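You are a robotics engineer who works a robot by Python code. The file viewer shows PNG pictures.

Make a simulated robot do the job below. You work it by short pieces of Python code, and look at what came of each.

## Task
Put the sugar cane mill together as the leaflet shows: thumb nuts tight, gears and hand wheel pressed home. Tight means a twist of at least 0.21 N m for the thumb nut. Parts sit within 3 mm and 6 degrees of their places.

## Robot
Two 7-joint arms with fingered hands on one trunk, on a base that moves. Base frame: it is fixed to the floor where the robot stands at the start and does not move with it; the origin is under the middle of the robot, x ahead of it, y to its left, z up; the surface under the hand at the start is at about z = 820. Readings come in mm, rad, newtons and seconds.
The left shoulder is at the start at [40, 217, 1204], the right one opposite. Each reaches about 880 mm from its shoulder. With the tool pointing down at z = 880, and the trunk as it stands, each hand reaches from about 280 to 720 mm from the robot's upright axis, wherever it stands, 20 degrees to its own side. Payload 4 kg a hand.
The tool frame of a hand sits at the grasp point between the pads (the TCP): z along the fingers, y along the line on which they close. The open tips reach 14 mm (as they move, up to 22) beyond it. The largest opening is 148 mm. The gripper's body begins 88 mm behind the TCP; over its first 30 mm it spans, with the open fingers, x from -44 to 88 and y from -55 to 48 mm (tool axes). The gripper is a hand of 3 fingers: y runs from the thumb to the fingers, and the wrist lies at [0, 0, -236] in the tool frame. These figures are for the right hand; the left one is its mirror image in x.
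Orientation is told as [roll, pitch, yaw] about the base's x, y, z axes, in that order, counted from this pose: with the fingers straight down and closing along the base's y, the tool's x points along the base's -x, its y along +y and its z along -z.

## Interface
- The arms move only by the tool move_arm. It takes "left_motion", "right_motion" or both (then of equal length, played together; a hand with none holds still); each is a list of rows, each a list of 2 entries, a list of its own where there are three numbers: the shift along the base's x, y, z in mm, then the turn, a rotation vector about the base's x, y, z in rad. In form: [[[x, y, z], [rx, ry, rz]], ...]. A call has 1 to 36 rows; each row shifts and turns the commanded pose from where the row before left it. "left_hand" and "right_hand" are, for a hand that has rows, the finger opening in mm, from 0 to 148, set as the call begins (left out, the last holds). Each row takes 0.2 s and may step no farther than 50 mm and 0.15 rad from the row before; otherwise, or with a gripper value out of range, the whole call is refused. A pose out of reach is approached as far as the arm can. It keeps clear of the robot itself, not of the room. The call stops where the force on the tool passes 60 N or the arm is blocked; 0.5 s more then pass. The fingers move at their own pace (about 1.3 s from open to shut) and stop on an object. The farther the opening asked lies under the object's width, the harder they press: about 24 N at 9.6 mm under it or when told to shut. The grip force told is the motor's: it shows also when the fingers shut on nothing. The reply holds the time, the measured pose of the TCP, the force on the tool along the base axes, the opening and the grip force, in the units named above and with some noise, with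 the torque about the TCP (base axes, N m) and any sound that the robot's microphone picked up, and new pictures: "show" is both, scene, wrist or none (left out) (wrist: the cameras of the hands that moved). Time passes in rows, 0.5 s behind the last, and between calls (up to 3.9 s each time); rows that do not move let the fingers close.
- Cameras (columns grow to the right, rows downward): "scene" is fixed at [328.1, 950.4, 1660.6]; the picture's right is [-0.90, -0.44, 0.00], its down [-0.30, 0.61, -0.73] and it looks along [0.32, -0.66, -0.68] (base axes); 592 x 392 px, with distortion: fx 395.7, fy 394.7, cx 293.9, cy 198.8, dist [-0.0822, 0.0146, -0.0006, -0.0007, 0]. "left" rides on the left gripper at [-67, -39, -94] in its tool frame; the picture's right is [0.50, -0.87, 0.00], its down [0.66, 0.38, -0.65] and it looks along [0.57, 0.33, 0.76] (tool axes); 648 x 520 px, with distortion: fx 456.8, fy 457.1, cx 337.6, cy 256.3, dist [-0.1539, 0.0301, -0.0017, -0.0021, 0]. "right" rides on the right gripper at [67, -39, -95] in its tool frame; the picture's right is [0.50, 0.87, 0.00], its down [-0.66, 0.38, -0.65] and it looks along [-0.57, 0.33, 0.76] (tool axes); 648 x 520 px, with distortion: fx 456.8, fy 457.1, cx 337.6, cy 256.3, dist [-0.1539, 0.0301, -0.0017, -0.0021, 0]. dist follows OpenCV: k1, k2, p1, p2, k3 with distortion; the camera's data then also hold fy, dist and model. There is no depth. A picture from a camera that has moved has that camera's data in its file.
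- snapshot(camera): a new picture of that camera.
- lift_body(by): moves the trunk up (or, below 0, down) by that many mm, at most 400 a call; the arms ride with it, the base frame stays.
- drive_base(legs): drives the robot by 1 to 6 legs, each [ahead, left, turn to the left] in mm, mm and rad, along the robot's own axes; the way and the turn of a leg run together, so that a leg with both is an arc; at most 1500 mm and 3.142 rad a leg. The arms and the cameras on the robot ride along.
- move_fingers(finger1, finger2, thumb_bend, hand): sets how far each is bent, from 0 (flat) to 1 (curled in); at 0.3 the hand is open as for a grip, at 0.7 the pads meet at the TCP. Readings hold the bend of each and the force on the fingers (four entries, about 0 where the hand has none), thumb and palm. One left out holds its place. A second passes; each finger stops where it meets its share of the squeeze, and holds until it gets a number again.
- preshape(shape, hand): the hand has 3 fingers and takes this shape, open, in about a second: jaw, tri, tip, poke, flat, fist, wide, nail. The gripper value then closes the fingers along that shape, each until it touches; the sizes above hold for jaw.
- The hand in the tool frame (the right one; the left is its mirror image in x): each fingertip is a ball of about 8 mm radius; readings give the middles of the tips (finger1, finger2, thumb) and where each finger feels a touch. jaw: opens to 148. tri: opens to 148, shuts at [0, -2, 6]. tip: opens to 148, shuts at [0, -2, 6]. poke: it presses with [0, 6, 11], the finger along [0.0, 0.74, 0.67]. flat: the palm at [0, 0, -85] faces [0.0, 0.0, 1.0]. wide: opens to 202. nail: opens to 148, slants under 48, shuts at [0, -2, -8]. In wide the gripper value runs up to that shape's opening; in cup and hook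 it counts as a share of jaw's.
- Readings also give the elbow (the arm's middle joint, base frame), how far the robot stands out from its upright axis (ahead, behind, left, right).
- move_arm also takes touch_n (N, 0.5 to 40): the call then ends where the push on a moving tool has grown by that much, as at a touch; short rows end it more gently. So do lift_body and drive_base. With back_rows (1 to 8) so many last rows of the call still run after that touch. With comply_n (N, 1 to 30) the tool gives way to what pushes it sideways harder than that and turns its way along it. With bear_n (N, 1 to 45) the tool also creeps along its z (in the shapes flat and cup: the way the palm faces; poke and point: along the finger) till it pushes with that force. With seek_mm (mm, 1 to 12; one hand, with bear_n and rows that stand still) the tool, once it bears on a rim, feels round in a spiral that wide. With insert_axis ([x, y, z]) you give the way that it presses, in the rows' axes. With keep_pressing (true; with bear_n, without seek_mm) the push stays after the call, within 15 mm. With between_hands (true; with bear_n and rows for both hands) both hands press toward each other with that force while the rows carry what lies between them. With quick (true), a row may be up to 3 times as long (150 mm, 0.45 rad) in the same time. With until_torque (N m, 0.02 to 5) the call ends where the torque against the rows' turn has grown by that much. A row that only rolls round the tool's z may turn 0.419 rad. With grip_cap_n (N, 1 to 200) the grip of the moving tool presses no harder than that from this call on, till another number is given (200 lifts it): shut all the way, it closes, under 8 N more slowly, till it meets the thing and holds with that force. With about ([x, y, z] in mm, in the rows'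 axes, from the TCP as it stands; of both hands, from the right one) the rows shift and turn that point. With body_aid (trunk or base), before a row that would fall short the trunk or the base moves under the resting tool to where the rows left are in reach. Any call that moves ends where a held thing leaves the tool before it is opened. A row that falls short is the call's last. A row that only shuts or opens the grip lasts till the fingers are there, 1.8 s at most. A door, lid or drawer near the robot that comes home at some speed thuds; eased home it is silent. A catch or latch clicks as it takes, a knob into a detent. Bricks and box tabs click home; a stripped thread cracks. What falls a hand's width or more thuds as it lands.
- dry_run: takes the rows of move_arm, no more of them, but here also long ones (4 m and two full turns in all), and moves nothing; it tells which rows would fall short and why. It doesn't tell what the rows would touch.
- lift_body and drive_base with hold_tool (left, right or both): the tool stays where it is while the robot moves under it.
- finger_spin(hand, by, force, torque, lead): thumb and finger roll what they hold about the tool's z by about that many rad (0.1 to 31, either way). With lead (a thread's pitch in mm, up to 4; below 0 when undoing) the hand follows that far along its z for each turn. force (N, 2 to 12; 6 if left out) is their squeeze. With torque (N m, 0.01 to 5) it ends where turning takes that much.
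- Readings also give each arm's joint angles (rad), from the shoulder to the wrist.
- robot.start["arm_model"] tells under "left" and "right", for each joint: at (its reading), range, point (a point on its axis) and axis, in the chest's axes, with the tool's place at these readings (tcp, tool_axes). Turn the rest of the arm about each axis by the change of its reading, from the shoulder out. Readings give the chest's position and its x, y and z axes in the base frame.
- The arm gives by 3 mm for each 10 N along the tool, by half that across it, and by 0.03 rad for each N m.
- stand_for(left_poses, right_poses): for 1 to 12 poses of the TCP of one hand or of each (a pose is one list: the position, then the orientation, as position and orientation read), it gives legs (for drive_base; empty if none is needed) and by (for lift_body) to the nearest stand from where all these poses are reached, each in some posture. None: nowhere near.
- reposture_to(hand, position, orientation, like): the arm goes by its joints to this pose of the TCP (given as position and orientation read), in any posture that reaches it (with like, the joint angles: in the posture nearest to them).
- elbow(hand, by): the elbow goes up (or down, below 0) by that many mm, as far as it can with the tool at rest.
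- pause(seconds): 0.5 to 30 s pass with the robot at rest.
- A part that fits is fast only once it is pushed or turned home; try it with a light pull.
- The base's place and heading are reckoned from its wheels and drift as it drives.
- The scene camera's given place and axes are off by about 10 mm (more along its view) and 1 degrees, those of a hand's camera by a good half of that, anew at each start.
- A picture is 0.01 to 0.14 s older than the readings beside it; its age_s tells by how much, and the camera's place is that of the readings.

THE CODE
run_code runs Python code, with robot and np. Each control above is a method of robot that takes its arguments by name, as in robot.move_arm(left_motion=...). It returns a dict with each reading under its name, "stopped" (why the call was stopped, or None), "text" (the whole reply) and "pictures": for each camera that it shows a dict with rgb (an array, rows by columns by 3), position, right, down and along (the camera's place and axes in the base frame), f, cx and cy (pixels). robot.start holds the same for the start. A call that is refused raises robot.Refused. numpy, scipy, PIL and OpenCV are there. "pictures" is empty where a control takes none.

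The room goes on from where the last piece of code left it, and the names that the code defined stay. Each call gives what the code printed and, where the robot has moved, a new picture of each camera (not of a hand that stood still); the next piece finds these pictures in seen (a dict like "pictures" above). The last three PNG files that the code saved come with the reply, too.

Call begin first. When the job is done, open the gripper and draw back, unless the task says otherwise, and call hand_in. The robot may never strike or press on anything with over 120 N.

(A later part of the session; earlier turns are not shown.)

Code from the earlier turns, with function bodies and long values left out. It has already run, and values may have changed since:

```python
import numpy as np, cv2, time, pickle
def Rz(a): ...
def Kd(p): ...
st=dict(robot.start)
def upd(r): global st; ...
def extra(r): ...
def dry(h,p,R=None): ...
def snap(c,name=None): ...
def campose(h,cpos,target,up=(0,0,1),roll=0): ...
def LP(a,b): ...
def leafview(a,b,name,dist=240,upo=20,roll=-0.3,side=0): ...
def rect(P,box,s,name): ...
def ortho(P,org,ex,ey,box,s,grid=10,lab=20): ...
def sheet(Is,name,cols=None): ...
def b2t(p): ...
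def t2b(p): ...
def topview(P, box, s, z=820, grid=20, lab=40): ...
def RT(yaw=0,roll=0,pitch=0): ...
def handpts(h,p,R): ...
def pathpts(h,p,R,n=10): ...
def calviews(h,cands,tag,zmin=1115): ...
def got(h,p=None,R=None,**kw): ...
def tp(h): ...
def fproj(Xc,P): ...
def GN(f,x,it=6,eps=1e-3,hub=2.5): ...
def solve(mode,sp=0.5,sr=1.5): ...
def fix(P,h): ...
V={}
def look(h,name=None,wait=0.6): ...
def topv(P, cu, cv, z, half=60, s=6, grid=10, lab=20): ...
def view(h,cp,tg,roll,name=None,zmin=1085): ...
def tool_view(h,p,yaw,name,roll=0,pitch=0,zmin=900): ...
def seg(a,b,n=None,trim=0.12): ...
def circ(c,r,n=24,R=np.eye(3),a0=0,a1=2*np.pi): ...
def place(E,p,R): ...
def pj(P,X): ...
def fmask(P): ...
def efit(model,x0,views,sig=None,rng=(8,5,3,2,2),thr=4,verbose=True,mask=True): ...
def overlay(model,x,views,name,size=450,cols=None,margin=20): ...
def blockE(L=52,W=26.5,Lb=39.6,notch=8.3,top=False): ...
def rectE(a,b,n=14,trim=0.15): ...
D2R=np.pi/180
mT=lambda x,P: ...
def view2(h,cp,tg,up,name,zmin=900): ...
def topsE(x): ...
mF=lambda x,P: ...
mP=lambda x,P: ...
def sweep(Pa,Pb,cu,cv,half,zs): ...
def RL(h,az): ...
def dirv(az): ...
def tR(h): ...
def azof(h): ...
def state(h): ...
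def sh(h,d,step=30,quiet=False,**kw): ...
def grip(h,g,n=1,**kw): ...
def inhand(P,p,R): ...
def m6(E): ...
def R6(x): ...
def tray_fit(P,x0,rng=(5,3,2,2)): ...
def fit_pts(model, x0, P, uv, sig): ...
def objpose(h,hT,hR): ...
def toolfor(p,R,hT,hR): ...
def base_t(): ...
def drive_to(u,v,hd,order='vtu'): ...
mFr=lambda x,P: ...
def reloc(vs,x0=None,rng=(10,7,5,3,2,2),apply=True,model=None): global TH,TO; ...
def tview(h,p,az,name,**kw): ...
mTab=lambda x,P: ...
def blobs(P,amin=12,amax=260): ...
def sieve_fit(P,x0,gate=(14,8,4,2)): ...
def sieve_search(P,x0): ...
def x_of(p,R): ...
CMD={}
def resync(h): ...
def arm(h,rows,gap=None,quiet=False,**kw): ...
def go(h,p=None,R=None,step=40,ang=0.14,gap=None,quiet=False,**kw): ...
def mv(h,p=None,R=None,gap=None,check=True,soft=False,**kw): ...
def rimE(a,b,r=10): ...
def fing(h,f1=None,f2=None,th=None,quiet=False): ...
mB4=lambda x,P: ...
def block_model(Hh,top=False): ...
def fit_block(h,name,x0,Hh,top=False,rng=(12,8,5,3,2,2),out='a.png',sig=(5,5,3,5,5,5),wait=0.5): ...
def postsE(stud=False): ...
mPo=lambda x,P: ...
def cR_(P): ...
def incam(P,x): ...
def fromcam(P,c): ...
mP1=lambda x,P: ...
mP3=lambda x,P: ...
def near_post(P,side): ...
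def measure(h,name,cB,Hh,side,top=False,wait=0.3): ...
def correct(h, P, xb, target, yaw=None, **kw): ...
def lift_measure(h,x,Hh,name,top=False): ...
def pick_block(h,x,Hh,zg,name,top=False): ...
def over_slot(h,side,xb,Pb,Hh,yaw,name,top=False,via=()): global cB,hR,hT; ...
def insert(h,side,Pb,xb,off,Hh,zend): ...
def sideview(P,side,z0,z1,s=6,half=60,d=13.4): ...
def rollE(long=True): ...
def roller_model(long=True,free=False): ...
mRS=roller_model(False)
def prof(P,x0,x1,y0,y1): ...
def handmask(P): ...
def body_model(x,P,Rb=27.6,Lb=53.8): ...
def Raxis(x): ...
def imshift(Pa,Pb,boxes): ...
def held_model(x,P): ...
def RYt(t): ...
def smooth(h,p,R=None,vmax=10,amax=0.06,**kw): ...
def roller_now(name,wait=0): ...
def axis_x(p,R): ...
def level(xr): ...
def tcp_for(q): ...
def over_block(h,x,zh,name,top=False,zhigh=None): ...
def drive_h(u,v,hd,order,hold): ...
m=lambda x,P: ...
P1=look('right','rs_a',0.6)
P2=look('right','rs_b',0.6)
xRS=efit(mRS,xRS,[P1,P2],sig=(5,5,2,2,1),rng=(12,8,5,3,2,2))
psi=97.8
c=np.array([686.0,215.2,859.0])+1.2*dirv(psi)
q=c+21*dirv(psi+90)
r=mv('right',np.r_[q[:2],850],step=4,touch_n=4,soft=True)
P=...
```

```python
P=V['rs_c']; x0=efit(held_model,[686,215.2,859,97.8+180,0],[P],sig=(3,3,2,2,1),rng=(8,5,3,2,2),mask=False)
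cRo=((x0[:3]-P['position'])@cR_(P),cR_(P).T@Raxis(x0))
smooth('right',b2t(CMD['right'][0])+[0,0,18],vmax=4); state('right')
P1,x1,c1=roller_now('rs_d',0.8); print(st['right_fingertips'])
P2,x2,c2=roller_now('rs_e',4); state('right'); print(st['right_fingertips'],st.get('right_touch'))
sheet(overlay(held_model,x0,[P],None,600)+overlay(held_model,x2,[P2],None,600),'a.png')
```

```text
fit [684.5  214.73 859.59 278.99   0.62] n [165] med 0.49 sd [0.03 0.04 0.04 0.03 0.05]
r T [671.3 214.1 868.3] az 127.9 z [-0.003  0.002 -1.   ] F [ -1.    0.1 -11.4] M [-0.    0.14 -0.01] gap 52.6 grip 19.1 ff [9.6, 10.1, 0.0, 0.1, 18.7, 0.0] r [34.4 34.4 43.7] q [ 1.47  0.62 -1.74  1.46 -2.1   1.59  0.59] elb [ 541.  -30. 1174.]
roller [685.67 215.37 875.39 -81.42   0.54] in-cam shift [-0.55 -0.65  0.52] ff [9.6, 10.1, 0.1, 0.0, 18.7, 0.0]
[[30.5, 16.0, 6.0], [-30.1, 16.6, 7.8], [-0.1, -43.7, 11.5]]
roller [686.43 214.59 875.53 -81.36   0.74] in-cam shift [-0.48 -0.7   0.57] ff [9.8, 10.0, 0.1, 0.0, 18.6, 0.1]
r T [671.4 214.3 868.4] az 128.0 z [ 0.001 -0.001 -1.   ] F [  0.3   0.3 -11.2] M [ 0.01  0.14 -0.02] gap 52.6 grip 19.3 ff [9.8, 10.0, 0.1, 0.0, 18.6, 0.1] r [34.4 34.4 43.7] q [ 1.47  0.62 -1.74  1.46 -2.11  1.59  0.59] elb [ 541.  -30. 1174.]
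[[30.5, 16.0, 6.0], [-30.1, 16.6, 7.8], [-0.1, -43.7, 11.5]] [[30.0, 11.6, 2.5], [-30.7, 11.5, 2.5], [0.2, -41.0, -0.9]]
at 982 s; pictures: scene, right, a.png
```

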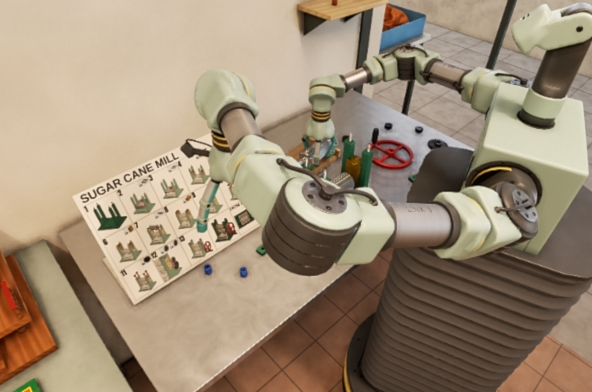

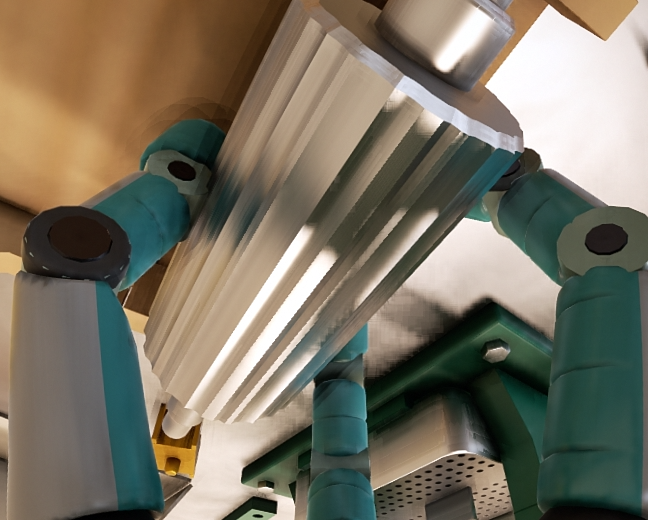

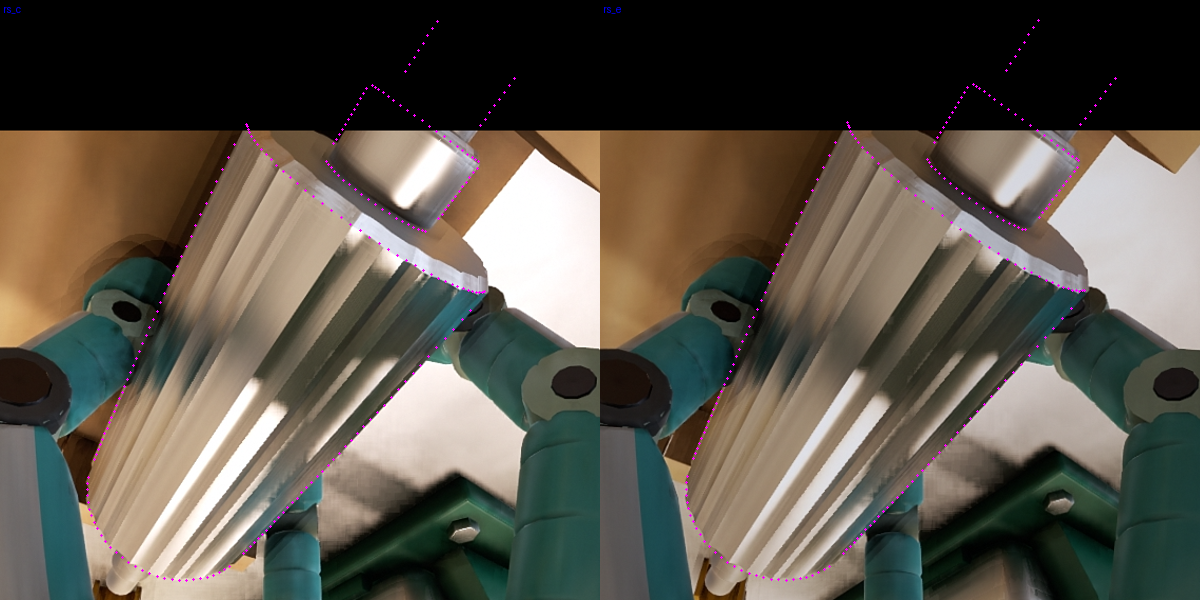

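```python
cRo=c2
xr=x2.copy(); xr[3]-=0.5; xr[4]-=0.5
hT,hR=inhand(P2,xr[:3],Raxis(xr)); print(hT)
def tool_r(c,azp): return toolfor(np.array(c,float),Rz(azp*D2R),hT,hR)
p,R=tool_r((690,205,935),278); smooth('right',p,R,vmax=8)
p,R=tool_r((685,205,940),278+86); smooth('right',p,R,vmax=8,amax=0.07); state('right')
P,x,c=roller_now('rs_f',0.5)
p,R=tool_r((680,215,940),90); smooth('right',p,R,vmax=8,amax=0.07); state('right')
P,x,c=roller_now('rs_g',0.5)
```

```text
[  1.833 -14.96   -7.115]
r T [683.4 188.8 932.6] az -146.3 z [-0.002 -0.001 -1.   ] F [ -0.2   0.  -10. ] M [-0.17 -0.01  0.02] gap 52.6 grip 19.5 ff [9.7, 10.1, 0.1, 0.0, 18.7, 0.0] r [34.4 34.5 43.7] q [ 1.69  0.67 -1.9   1.49 -1.93  1.58 -0.96] elb [ 538.  -44. 1238.]
roller [684.2  202.83 939.84   4.56   0.81] in-cam shift [ 0.2  -0.15 -0.03] ff [9.7, 10.0, 0.0, 0.0, 18.7, 0.0]
r T [694.1 213.8 932.9] az -60.4 z [-0.004 -0.001 -1.   ] F [  0.6   0.2 -10.9] M [-0.01 -0.14 -0.01] gap 52.6 grip 19.1 ff [9.7, 10.1, 0.0, 0.0, 18.7, 0.0] r [34.4 34.5 43.7] q [ 1.73  0.58 -2.    1.4  -1.81  1.5  -2.46] elb [ 542.  -15. 1250.]
roller [681.15 214.3  940.04  90.47   0.87] in-cam shift [ 0.18 -0.14 -0.1 ] ff [9.8, 10.2, 0.1, 0.0, 18.7, 0.1]
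at 999 s; pictures: scene, right
```

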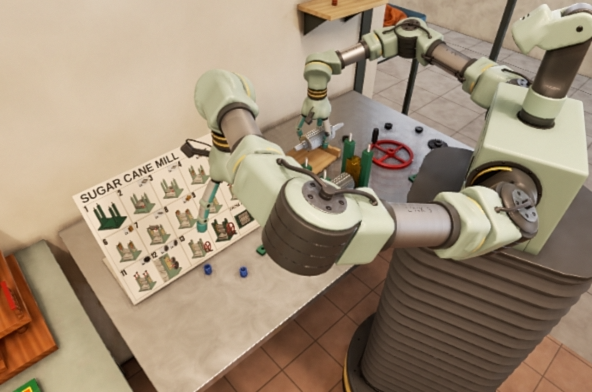

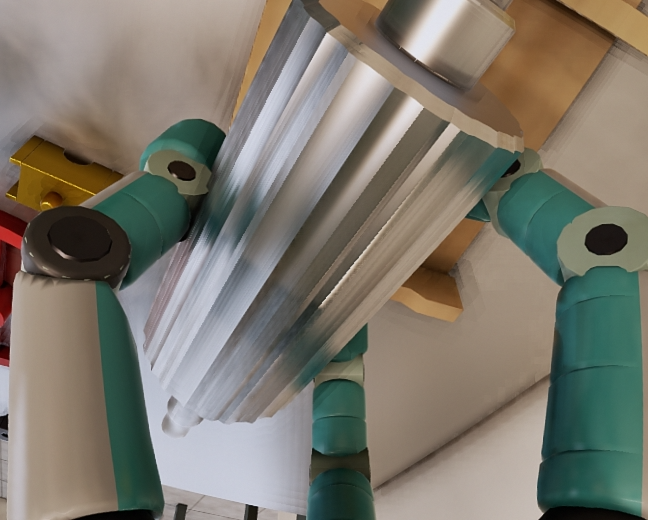

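```python
p,R=tool_r((640,290,1090),90); smooth('right',p,R,vmax=14)
p,R=tool_r((480.4,346,1090),90); smooth('right',p,R,vmax=14); state('right')
P,x,c=roller_now('rs_h',0.6)
```

```text
r T [ 493.4  345.2 1084.2] az -59.9 z [-0.003  0.001 -1.   ] F [  1.3   0.6 -10.4] M [ 0.01 -0.15 -0.01] gap 52.6 grip 19.1 ff [9.9, 10.1, 0.0, 0.1, 18.7, 0.0] r [34.4 34.5 43.7] q [ 2.    0.34 -1.78  1.85 -1.71  1.69 -1.87] elb [ 519.   62. 1354.]
roller [ 479.59  346.99 1091.43   91.25    1.53] in-cam shift [ 0.18 -0.45 -1.2 ] ff [9.9, 10.1, 0.1, 0.0, 18.7, 0.1]
at 1009 s; pictures: scene, right
```

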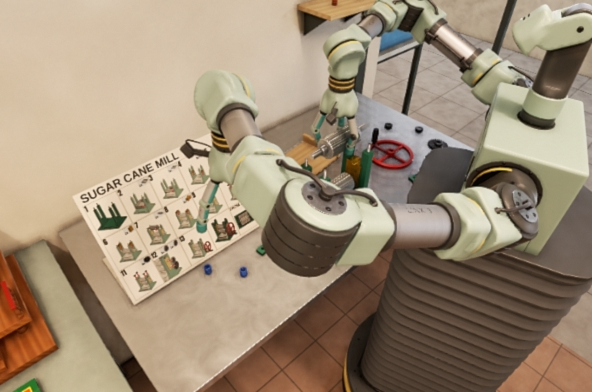

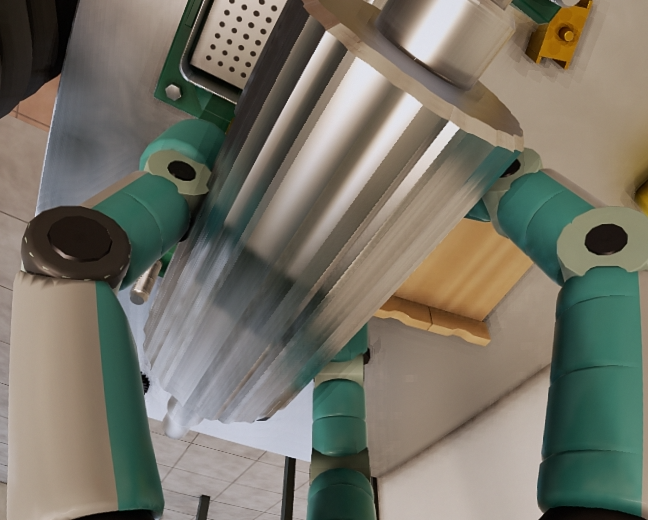

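```python
print(imshift(V['rs_e'],V['rs_h'],[(490,110,540,160),(150,395,200,445),(380,20,480,100)]))
p,R=tool_r((480.4,346,1003),90); r=smooth('right',p,R,vmax=5,touch_n=7); state('right'); print(r['stopped'])
upd(robot.pause(seconds=0.6)); print(objpose('right',hT,hR)[0])
P,x,c=roller_now('rs_i',0)
```

```text
[(0, -1, 0.84), (1, 12, 0.32), (14, -14, 0.59)]
r T [492.8 343.1 995.8] az -59.9 z [-0.005  0.001 -1.   ] F [  0.5   0.7 -10.4] M [-0.03 -0.14  0.  ] gap 52.6 grip 19.6 ff [9.9, 10.2, 0.1, 0.1, 18.7, 0.0] r [34.4 34.5 43.7] q [ 1.85  0.33 -1.85  1.91 -1.84  1.56 -1.74] elb [ 539.   75. 1301.]
None
[ 478.08   344.717 1002.892]
roller [ 478.74  345.21 1003.82   90.91    1.04] in-cam shift [ 0.04 -0.29 -1.03] ff [9.9, 10.1, 0.0, 0.1, 18.6, 0.0]
at 1014 s; pictures: scene, right
```

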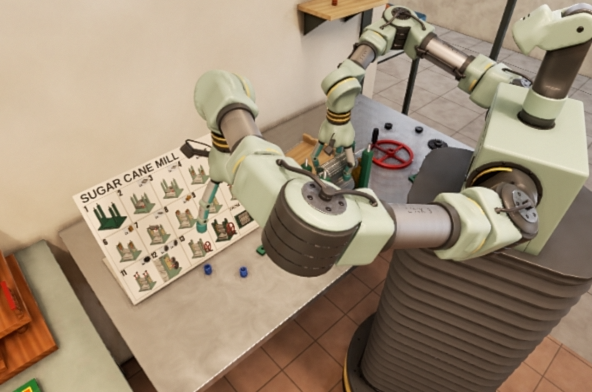

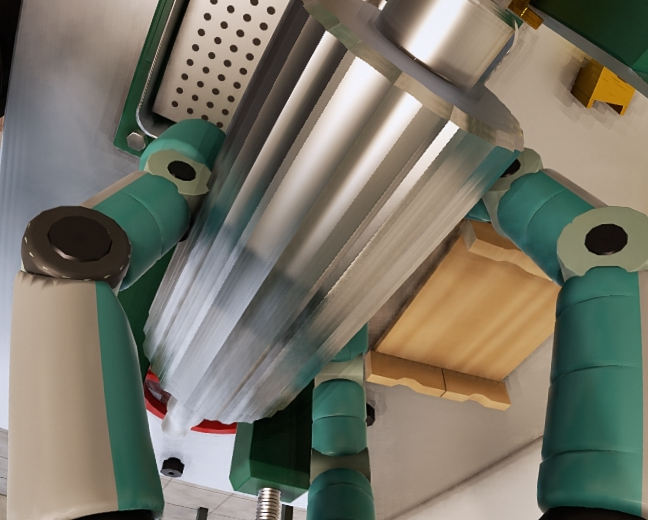

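```python
sh('right',[1.8,1.0,-3],step=1.5,quiet=True); print(objpose('right',hT,hR)[0])
r=sh('right',[0,0,-19],step=1.2,touch_n=5); print(r['stopped']); upd(robot.pause(seconds=0.6)); print(objpose('right',hT,hR)[0]); state('right')
```

```text
[ 480.458  346.56  1001.292]
r T [494.7 343.7 976.5] az -59.9 z [-0.005  0.001 -1.   ] F [-1.7 -0.9 -8.1] M [-0.01 -0.11  0.01] gap 52.6 grip 19.2 ff [9.6, 9.9, 0.1, 0.0, 19.2, 0.1] r [32.9 34.5 45.4] q [ 1.81  0.33 -1.87  1.9  -1.87  1.53 -1.73] elb [ 539.   73. 1289.]
    {'right_touch': [[30.5, 12.8, 3.1], [-31.0, 10.6, 3.5], [-0.2, -41.8, -2.1]], 'stops so far': 1, 'stopped in row 16 (right hand)': "the force on the tool changed by as much as was asked; the commanded pose now lies on the row's line, as far along as the tool got"}
stopped in row 16 (right hand): the force on the tool changed by as much as was asked; the commanded pose now lies on the row's line, as far along as the tool got
[480.022 345.516 983.692]
r T [494.9 343.7 976.5] az -59.9 z [-0.005  0.001 -1.   ] F [-3.4  0.  -8.8] M [ 0.01 -0.15  0.01] gap 52.8 grip 20.0 ff [9.2, 9.4, 0.0, 0.0, 20.1, 0.0] r [32.9 34.1 45.4] q [ 1.81  0.33 -1.87  1.9  -1.87  1.53 -1.73] elb [ 539.   73. 1289.]
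at 1020 s; pictures: scene, right
```

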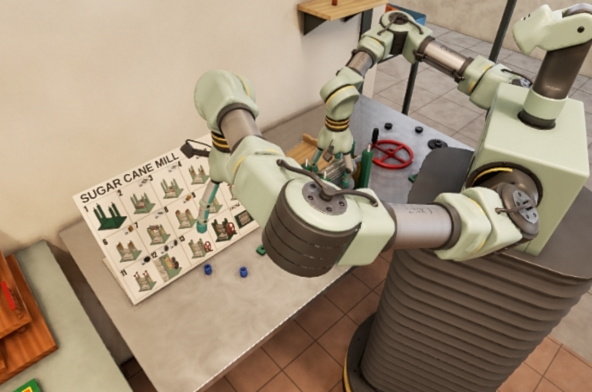

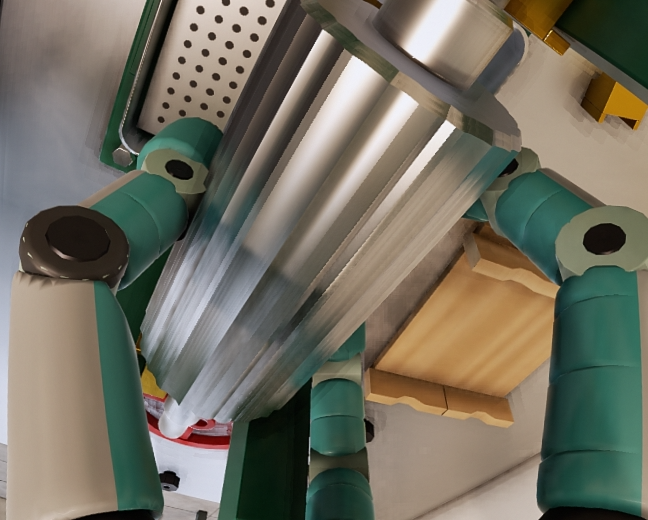

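```python
sh('right',[-0.7,0,-0.7],step=1,quiet=True)
fing('right',0.54,0.54,0.56); fing('right',0.48,0.48,0.44)
r=sh('right',[0,0,125],step=8,touch_n=6); print(r['stopped'])
mv('right',(480,200,1130),RL('right',-150),gap=148,step=30,ang=0.14)
mv('right',(480,110,1100),RL('right',150),step=30,ang=0.14)
mv('right',(480,110,1030),RL('right',100),step=30,ang=0.14); P=look('right','rs_s',0.8)
sideview(P,'R',880,1060,5).save('a.png')
```

```text
r T [494.7 344.  976.5] az -59.9 z [-0.008  0.002 -1.   ] F [-1.6  0.4  1.8] M [ 0.03  0.06 -0.01] gap 54.0 grip 7.7 ff [3.8, 3.6, 0.0, 0.0, 9.1, 0.0] r [34.2 33.6 46. ] q [ 1.81  0.33 -1.87  1.9  -1.87  1.53 -1.73] elb [ 540.   77. 1288.]
   bend [0.56, 0.56, 0.58] tips [[29.5, 17.4, 5.7], [-28.7, 17.4, 6.6], [0.1, -46.0, 12.2]] [[28.4, 10.2, 4.0], [-29.2, 12.0, 4.3], [0.3, -42.8, -3.7]]
r T [496.  344.6 975.9] az -59.9 z [-0.001 -0.004 -1.   ] F [ 0.  -0.1  0.4] M [ 0.   -0.01  0.03] gap 76.7 grip 0.1 ff [0.0, 0.0, 0.1, 0.0, 0.0, 0.0] r [50.5 48.8 56.3] q [ 1.81  0.32 -1.87  1.9  -1.87  1.53 -1.73] elb [ 541.   75. 1286.]
   bend [0.48, 0.48, 0.45] tips [[43.7, 25.3, 5.8], [-41.5, 25.6, 6.5], [0.3, -56.3, 6.1]] None
r T [ 495.8  344.7 1101.1] az -59.9 z [-0.001 -0.004 -1.   ] F [-0.3  0.3 -0.2] M [-0.01 -0.   -0.03] gap 76.7 grip 0.1 ff [0.0, 0.0, 0.0, 0.0, 0.0, 0.0] r [50.5 48.8 56.3] q [ 2.04  0.33 -1.77  1.82 -1.68  1.72 -1.92] elb [ 513.   65. 1366.]
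    {'stops so far': 1}
None
at 1038 s; pictures: scene, right, a.png
```

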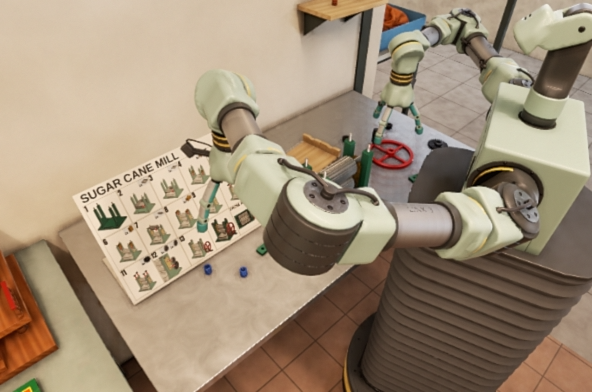

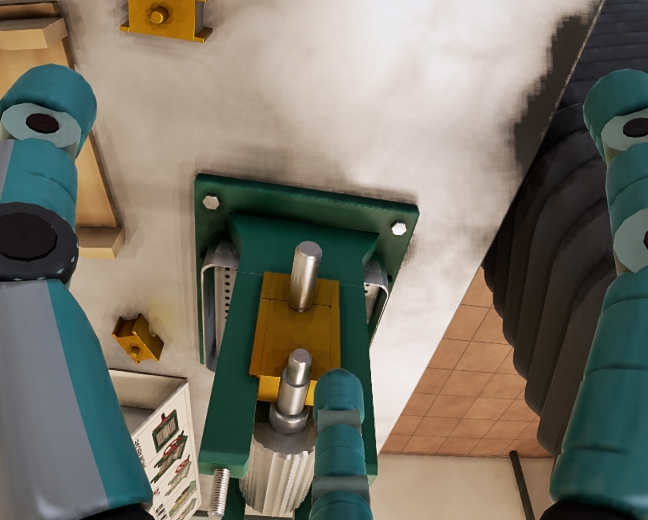

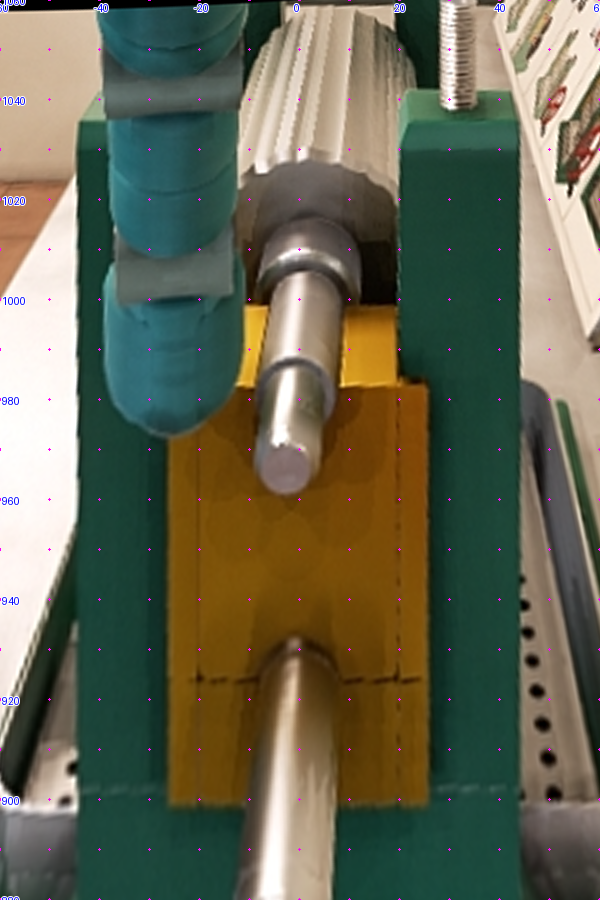

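```python
mv('right',(540,90,1030),RL('right',170),step=30,ang=0.14)
x=over_block('right',[588.5,106,844.5,179.4],900,'tB3',top=True,zhigh=970); print(x)
if abs(x[0]-588.5)<5 and abs(x[1]-106)<5:
    xb,Pb=pick_block('right',x,24.5,846,'tB4',top=True); print(xb)
```

```text
r T [588.3  92.  898.5] az -150.8 z [-0.002 -0.003 -1.   ] F [ 0.4  0.7 -0.3] M [-0.04 -0.04  0.02] gap 45.4 grip 0.1 ff [0.0, 0.0, 0.0, 0.1, 0.1, 0.1] r [19.7 19.9 48.9] q [ 1.69  1.   -1.96  1.98 -2.07  1.52 -0.69] elb [ 486. -158. 1220.]
fit [586.72 106.54 844.41 181.  ] n [37] med 0.59 sd [0.12 0.08 0.24 0.21]
[586.718 106.537 844.411 180.996]
r T [586.5  91.3 847.2] az -149.1 z [-0.     0.004 -1.   ] F [-0.6 -0.6 -0.1] M [ 0.02  0.02 -0.01] gap 45.4 grip 0.0 ff [0.1, 0.0, 0.0, 0.0, 0.0, 0.1] r [19.7 19.9 48.9] q [ 1.57  0.99 -1.97  1.94 -2.13  1.4  -0.66] elb [ 491. -153. 1192.]
r T [585.2  93.4 846.6] az -149.1 z [ 0.001  0.004 -1.   ] F [ 0.1 -0.4  2.4] M [ 0.01 -0.03  0.  ] gap 25.8 grip 18.9 ff [9.8, 9.5, 0.0, 0.1, 18.1, 0.0] r [22.3 20.9 24. ] q [ 1.57  0.98 -1.97  1.94 -2.13  1.41 -0.65] elb [ 495. -149. 1191.]
   bend [0.62, 0.63, 0.66] tips [[17.4, 14.0, 7.8], [-15.3, 14.2, 6.7], [0.4, -24.0, 9.3]] [[16.3, 8.4, 8.1], [-15.7, 9.0, 6.9], [0.3, -18.1, 10.3]]
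fit [586.19  98.54 845.08 181.78   0.44  -0.44] n [74] med 0.23 sd [0.11 0.07 0.18 0.09 0.26 0.16]
fit [ 586.8   100.08  859.02 -177.47   -0.66    0.14] n [76] med 0.25 sd [0.11 0.07 0.18 0.1  0.28 0.17]
r T [586.2  94.3 860.9] az -149.1 z [-0.     0.004 -1.   ] F [-0.5  0.3 -2.3] M [-0.03  0.02  0.02] gap 25.8 grip 18.0 ff [9.0, 9.4, 0.1, 0.0, 18.4, 0.0] r [21.3 19.9 24.2] q [ 1.6   0.99 -1.97  1.96 -2.12  1.44 -0.67] elb [ 491. -155. 1196.]
[[17.2, 12.6, 7.7], [-15.3, 12.8, 7.4], [-0.1, -24.2, 11.0]]
[ 586.799  100.075  859.022 -177.467   -0.664    0.136]
at 1052 s; pictures: scene, right, b.png, a.png
```

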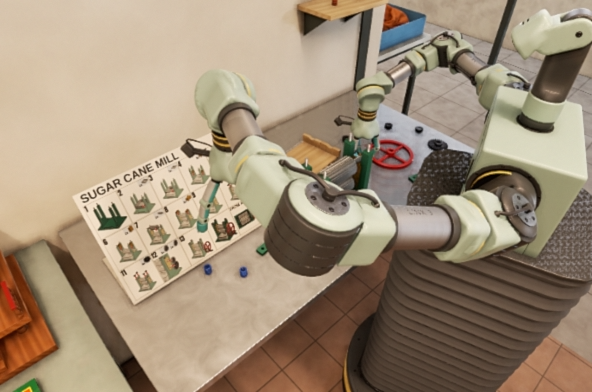

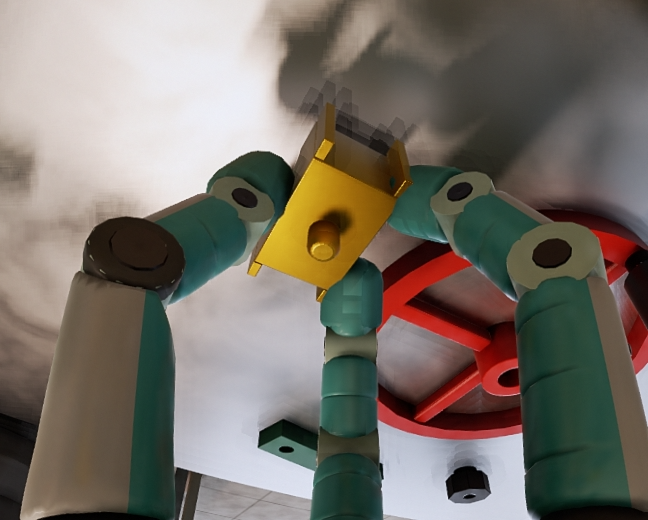

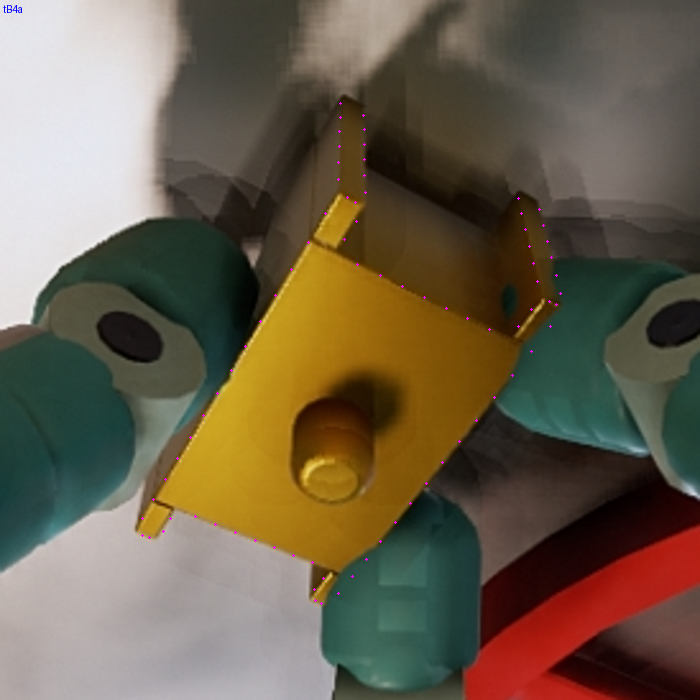

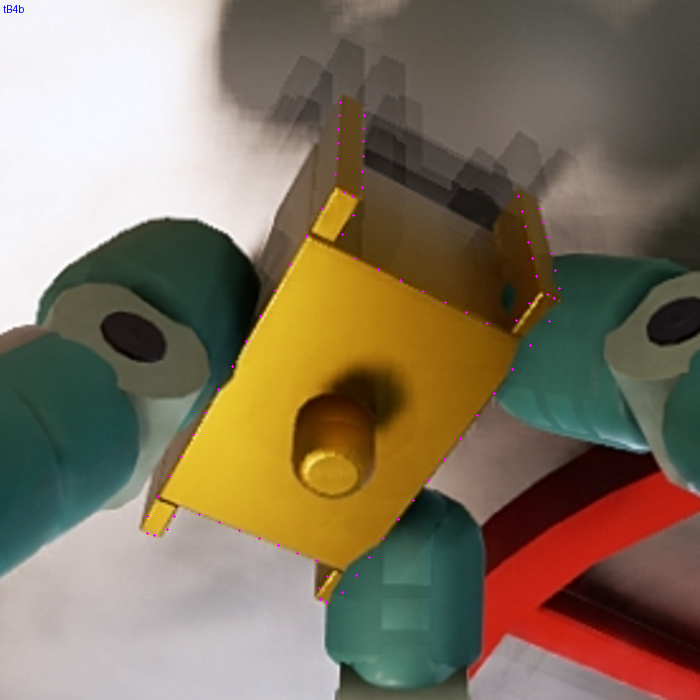

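```python
Pb,xb,off=over_slot('right','L',xb,Pb,24.5,180,'tB5',top=True,via=[(580,130,980),(570,200,1110),(500,400,1110)]); print(xb, st['right_fingertips'])
```

```text
r T [ 479.2  427.9 1091.4] az -151.7 z [ 0.     0.016 -1.   ] F [-1.3 -0.7 -2.5] M [-0.02 -0.01 -0.03] gap 25.8 grip 18.7 ff [9.0, 9.4, 0.1, 0.0, 18.4, 0.0] r [21.3 20.3 24.2] q [ 1.95  0.13 -1.67  1.61 -1.77  1.81 -0.31] elb [ 512.  142. 1333.]
fit [ 481.83  431.66 1088.77 -179.91   -0.4     0.17] n [74] med 0.22 sd [0.11 0.06 0.18 0.1  0.27 0.18]
fit [ 513.76  430.05 1034.98] n [30] med 0.2 sd [0.08 0.07 0.26]
bottom rel slot [   1.6     1.44 1064.2 ] yaw 0.09 tilt [-0.4   0.17] cam off [-0.24 -1.15  0.08]
r T [ 479.2  424.8 1064.6] az -151.7 z [ 0.007  0.022 -1.   ] F [-1.1 -0.  -2.1] M [-0.02  0.01  0.01] gap 25.8 grip 18.0 ff [9.0, 9.5, 0.1, 0.1, 18.4, 0.0] r [21.3 20.3 24.2] q [ 1.91  0.14 -1.68  1.66 -1.81  1.76 -0.26] elb [ 515.  143. 1318.]
fit [ 480.48  429.81 1062.72 -179.9    -0.53   -0.1 ] n [77] med 0.26 sd [0.11 0.06 0.18 0.1  0.27 0.17]
fit [ 513.17  430.79 1034.74] n [29] med 0.01 sd [0.08 0.07 0.24]
bottom rel slot [   0.95   -1.21 1038.39] yaw 0.1 tilt [-0.53 -0.1 ] cam off [-0.83 -0.41 -0.16]
[ 480.475  429.808 1062.725 -179.896   -0.531   -0.099] [[17.2, 12.6, 7.7], [-15.3, 13.3, 7.1], [-0.1, -24.2, 11.0]]
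at 1061 s; pictures: scene, right, a.png
```

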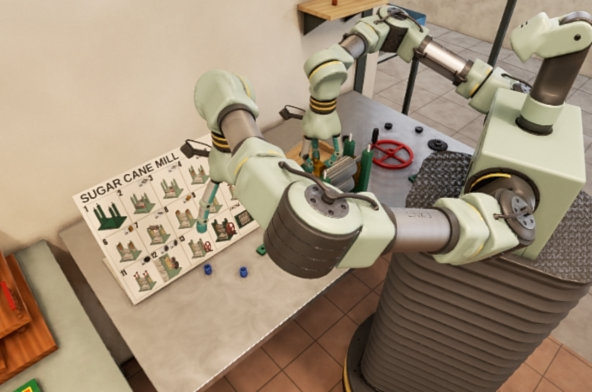

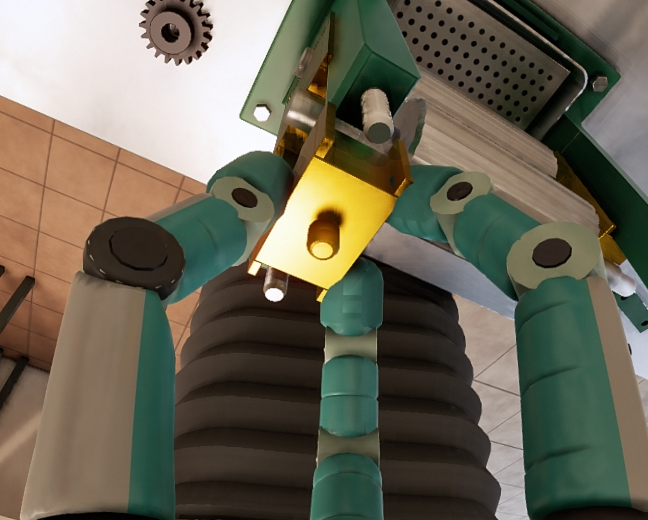

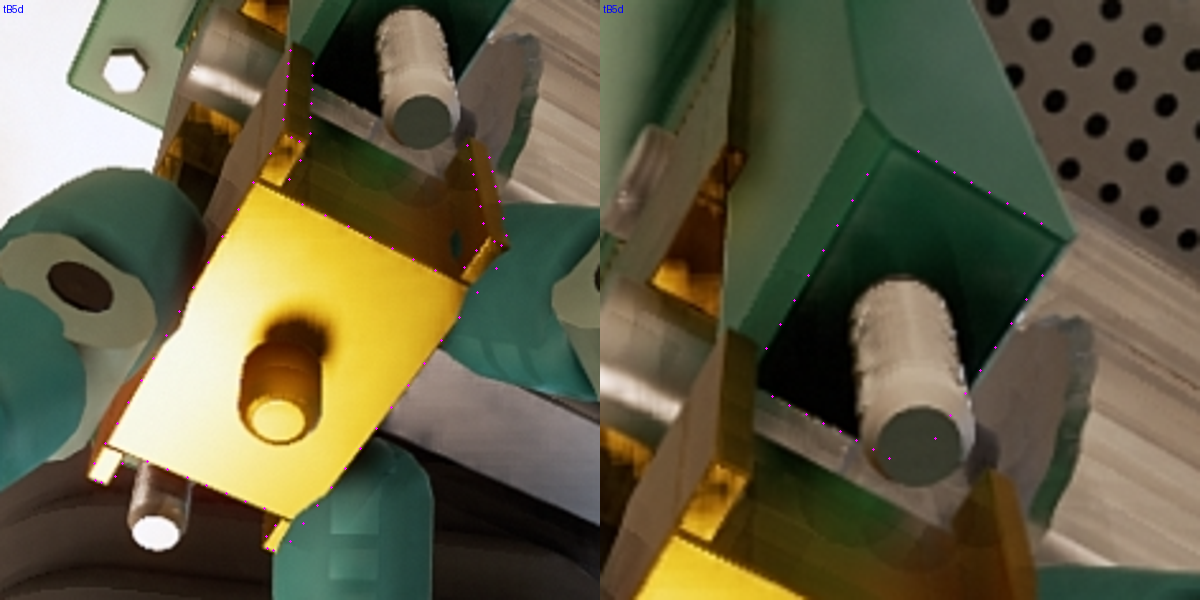

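```python
r=insert('right','L',Pb,xb,off,24.5,1016); print(r['stopped'])
if not r['stopped']:
    r=sh('right',[0,0,-9],step=0.8,touch_n=4); upd(robot.pause(seconds=0.6)); state('right'); print(objpose('right',hT,hR)[0])
```

```text
r T [ 479.8  424.9 1042.4] az -151.7 z [ 0.007  0.022 -1.   ] F [-1.   0.3 -2.1] M [-0.01 -0.   -0.01] gap 25.8 grip 18.5 ff [9.0, 9.6, 0.0, 0.1, 18.5, 0.1] r [21.3 20.3 24.2] q [ 1.87  0.14 -1.7   1.68 -1.83  1.73 -0.22] elb [ 517.  139. 1304.]
    {'right_touch': [[17.3, 6.7, 8.2], [-16.1, 8.5, 6.4], [0.4, -19.4, 10.1]], 'stops so far': 1}
r T [ 477.8  424.8 1017.2] az -151.7 z [ 0.009  0.022 -1.   ] F [-0.6 -0.4 -2. ] M [ 0.   -0.03  0.02] gap 25.8 grip 18.5 ff [9.0, 9.5, 0.1, 0.0, 18.6, 0.0] r [21.3 20.3 24.2] q [ 1.82  0.14 -1.72  1.7  -1.87  1.69 -0.19] elb [ 525.  142. 1287.]
    {'right_touch': [[16.8, 7.4, 6.8], [-15.9, 8.3, 7.3], [0.1, -18.2, 9.9]], 'stops so far': 1}
None
r T [ 478.6  426.1 1010.5] az -151.6 z [ 0.008  0.023 -1.   ] F [-0.3 -0.9  0.5] M [0.01 0.01 0.03] gap 25.8 grip 18.3 ff [9.3, 9.8, 0.0, 0.1, 18.4, 0.0] r [21.3 20.3 24.2] q [ 1.81  0.14 -1.72  1.7  -1.87  1.68 -0.18] elb [ 527.  146. 1284.]
    {'right_touch': [[16.4, 6.9, 8.0], [-16.1, 9.3, 7.0], [0.3, -18.5, 9.7]], 'stops so far': 1, 'stopped in row 11 (right hand)': "the force on the tool changed by as much as was asked; the commanded pose now lies on the row's line, as far along as the tool got"}
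r T [ 478.5  426.  1010.5] az -151.6 z [ 0.01   0.023 -1.   ] F [-0.5 -1.  -0.4] M [-0.03  0.01  0.02] gap 25.8 grip 19.0 ff [9.2, 9.6, 0.1, 0.1, 18.5, 0.0] r [21.3 20.3 24.2] q [ 1.81  0.14 -1.73  1.7  -1.88  1.68 -0.18] elb [ 527.  146. 1284.]
[ 479.296  431.831 1008.738]
at 1070 s; pictures: scene, right
```

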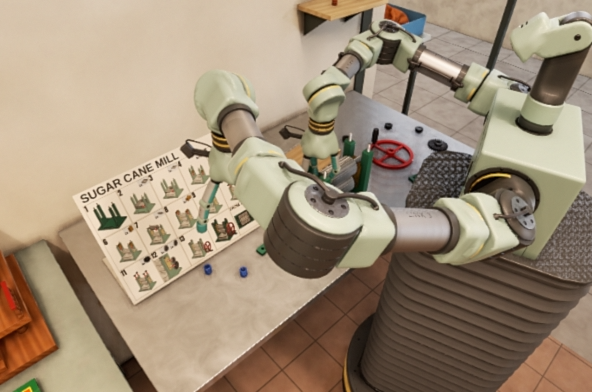

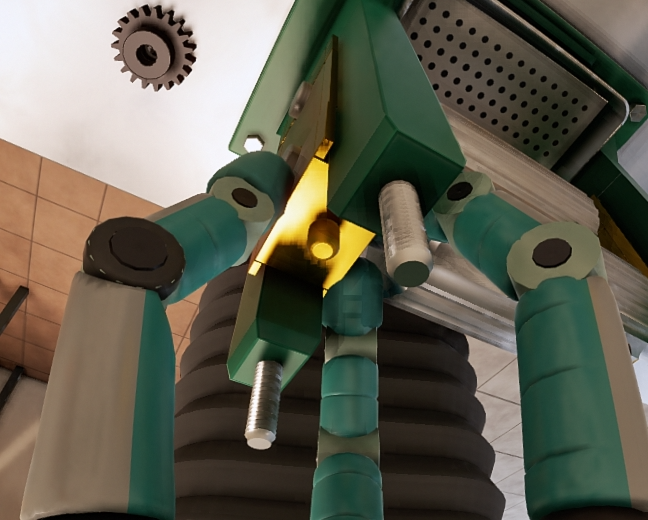

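```python
fing('right',0.605,0.605,0.56)
r=sh('right',[0,0,90],step=8,touch_n=6); print(r['stopped'])
P=look('right','tB6',0.5)
mv('right',(480,60,1110),RL('right',150),gap=100,step=35,ang=0.14); state('right')
mv('left',(560,480,1130),RL('left',-90),step=30,ang=0.14); P=look('left','tA0',0.6); state('left')
topv(P,627,430,844.5,60,5).save('a.png')
```

```text
r T [ 480.   423.5 1010.2] az -151.7 z [ 0.009  0.019 -1.   ] F [ 0.7 -0.5  0. ] M [0.01 0.   0.  ] gap 39.1 grip 0.4 ff [0.2, 1.0, 0.0, 0.0, 0.0, 0.0] r [26.3 26.9 35.1] q [ 1.81  0.14 -1.73  1.7  -1.88  1.68 -0.18] elb [ 526.  142. 1281.]
   bend [0.6, 0.6, 0.56] tips [[22.0, 14.5, 6.0], [-22.6, 14.6, 6.5], [0.0, -35.1, 6.4]] [None, [-22.6, 8.3, 6.4], None]
r T [ 479.   424.8 1102.6] az -151.7 z [ 0.01   0.022 -1.   ] F [-0.   0.6 -0.4] M [ 0.03  0.01 -0.02] gap 37.5 grip 0.0 ff [0.1, 0.0, 0.0, 0.1, 0.0, 0.0] r [26.3 26.4 34.9] q [ 1.98  0.14 -1.66  1.62 -1.76  1.81 -0.31] elb [ 508.  139. 1343.]
    {'stops so far': 1}
None
r T [ 482.1   58.3 1109.9] az 149.7 z [-0.001  0.005 -1.   ] F [-0.5 -0.   0.2] M [ 0.03  0.04 -0.01] gap 99.3 grip 0.1 ff [0.0, 0.0, 0.0, 0.0, 0.0, 0.1] r [57.3 57.7 56.5] q [ 2.18  1.17 -1.73  2.3  -1.86  2.12  0.24] elb [ 429. -214. 1293.]
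l T [ 560.7  477.7 1129.7] az -90.0 z [-0.003  0.004 -1.   ] F [0.1 0.5 0.5] M [-0.01  0.03  0.01] gap 147.8 grip 0.1 ff [0.0, 0.0, 0.1, 0.1, 0.0, 0.0] r [81.9 81.9 81.9] q [ 1.96  0.28 -1.69  1.33 -1.88  2.03  0.54] elb [ 321.  631. 1337.]
at 1082 s; pictures: scene, right, left, a.png
```

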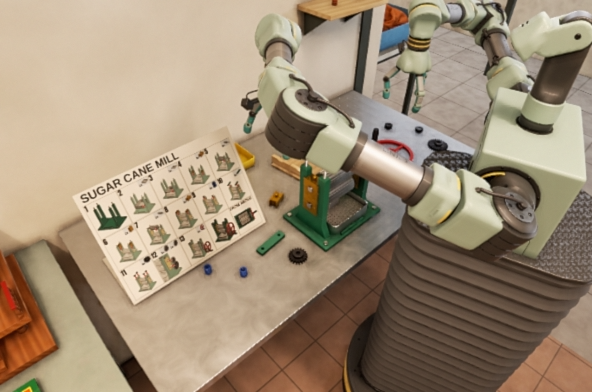

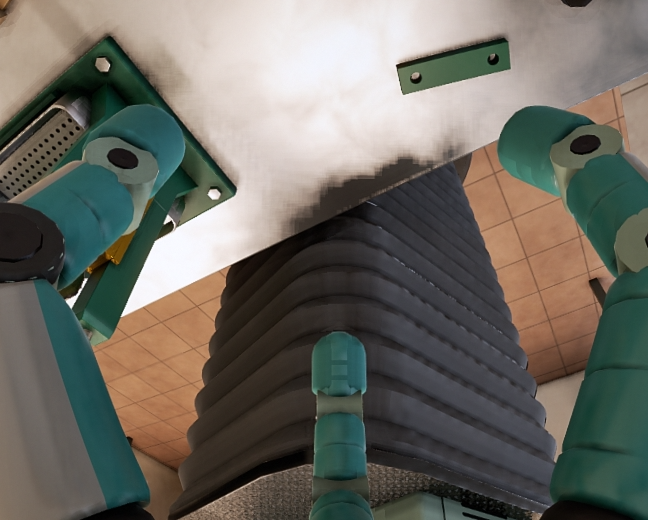

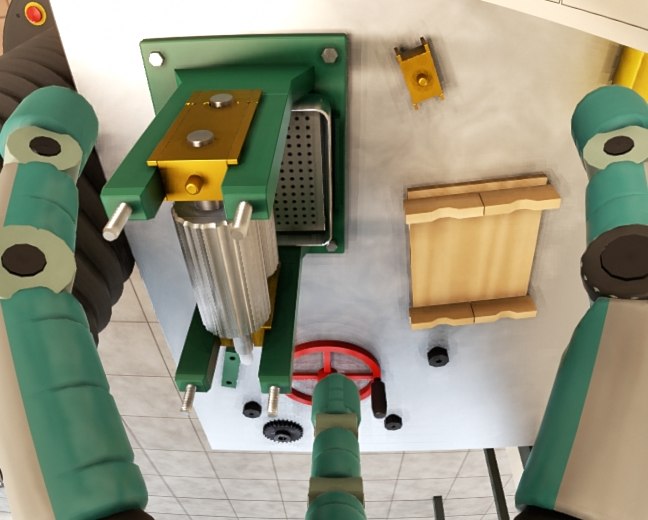

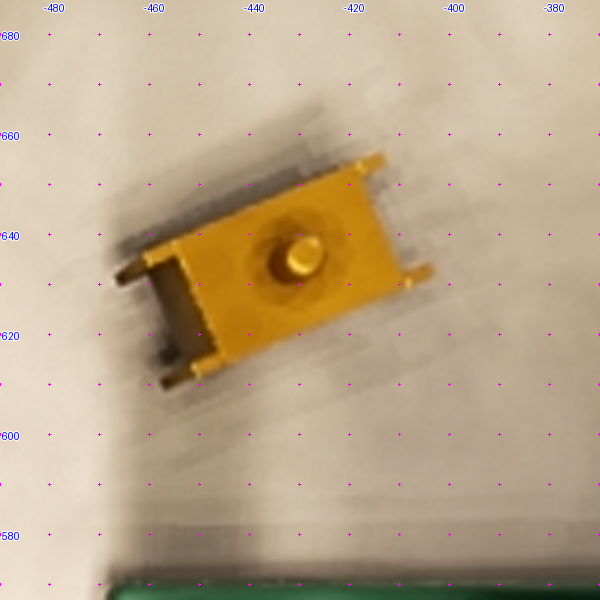

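```python
mv('left',(590,440,1130),RL('left',180),gap=60,step=30,ang=0.14)
mv('left',(620,430,1110),RL('left',100),step=30,ang=0.14); state('left')
print(dry('left',t2b((649,438,846)),RT(-68*D2R))['text'][:300])
x=over_block('left',[634.5,432.5,844.5,-68],900,'tA1',top=True,zhigh=1000); print(x)
```

```text
l T [ 620.2  430.3 1108.3] az 99.9 z [ 0.     0.001 -1.   ] F [0.3 0.3 0.1] M [ 0.03  0.01 -0.01] gap 60.8 grip 0.0 ff [0.1, 0.1, 0.0, 0.1, 0.0, 0.1] r [37.7 37.7 37.8] q [ 1.97  0.03 -1.88  0.98 -1.69  1.9  -2.52] elb [ 361.  548. 1335.]
every row is in reach
left fingertips at the last pose, as now bent (base frame): [[786.0, 125.0, 841.0], [786.0, 191.0, 840.0], [729.0, 158.0, 840.0]]
l T [648.6 438.2 898.8] az 82.2 z [ 0.001 -0.004 -1.   ] F [-0.7 -0.4  0.1] M [ 0.02 -0.   -0.01] gap 45.6 grip 0.1 ff [0.0, 0.0, 0.1, 0.1, 0.0, 0.1] r [20.2 20.  48.6] q [ 1.6  -0.02 -1.94  0.86 -1.76  1.56 -2.72] elb [ 390.  539. 1200.]
fit [633.69 435.43 843.97 -66.9 ] n [58] med 0.24 sd [0.04 0.11 0.21 0.12]
[633.689 435.429 843.971 -66.902]
at 1093 s; pictures: scene, left, a.png
```

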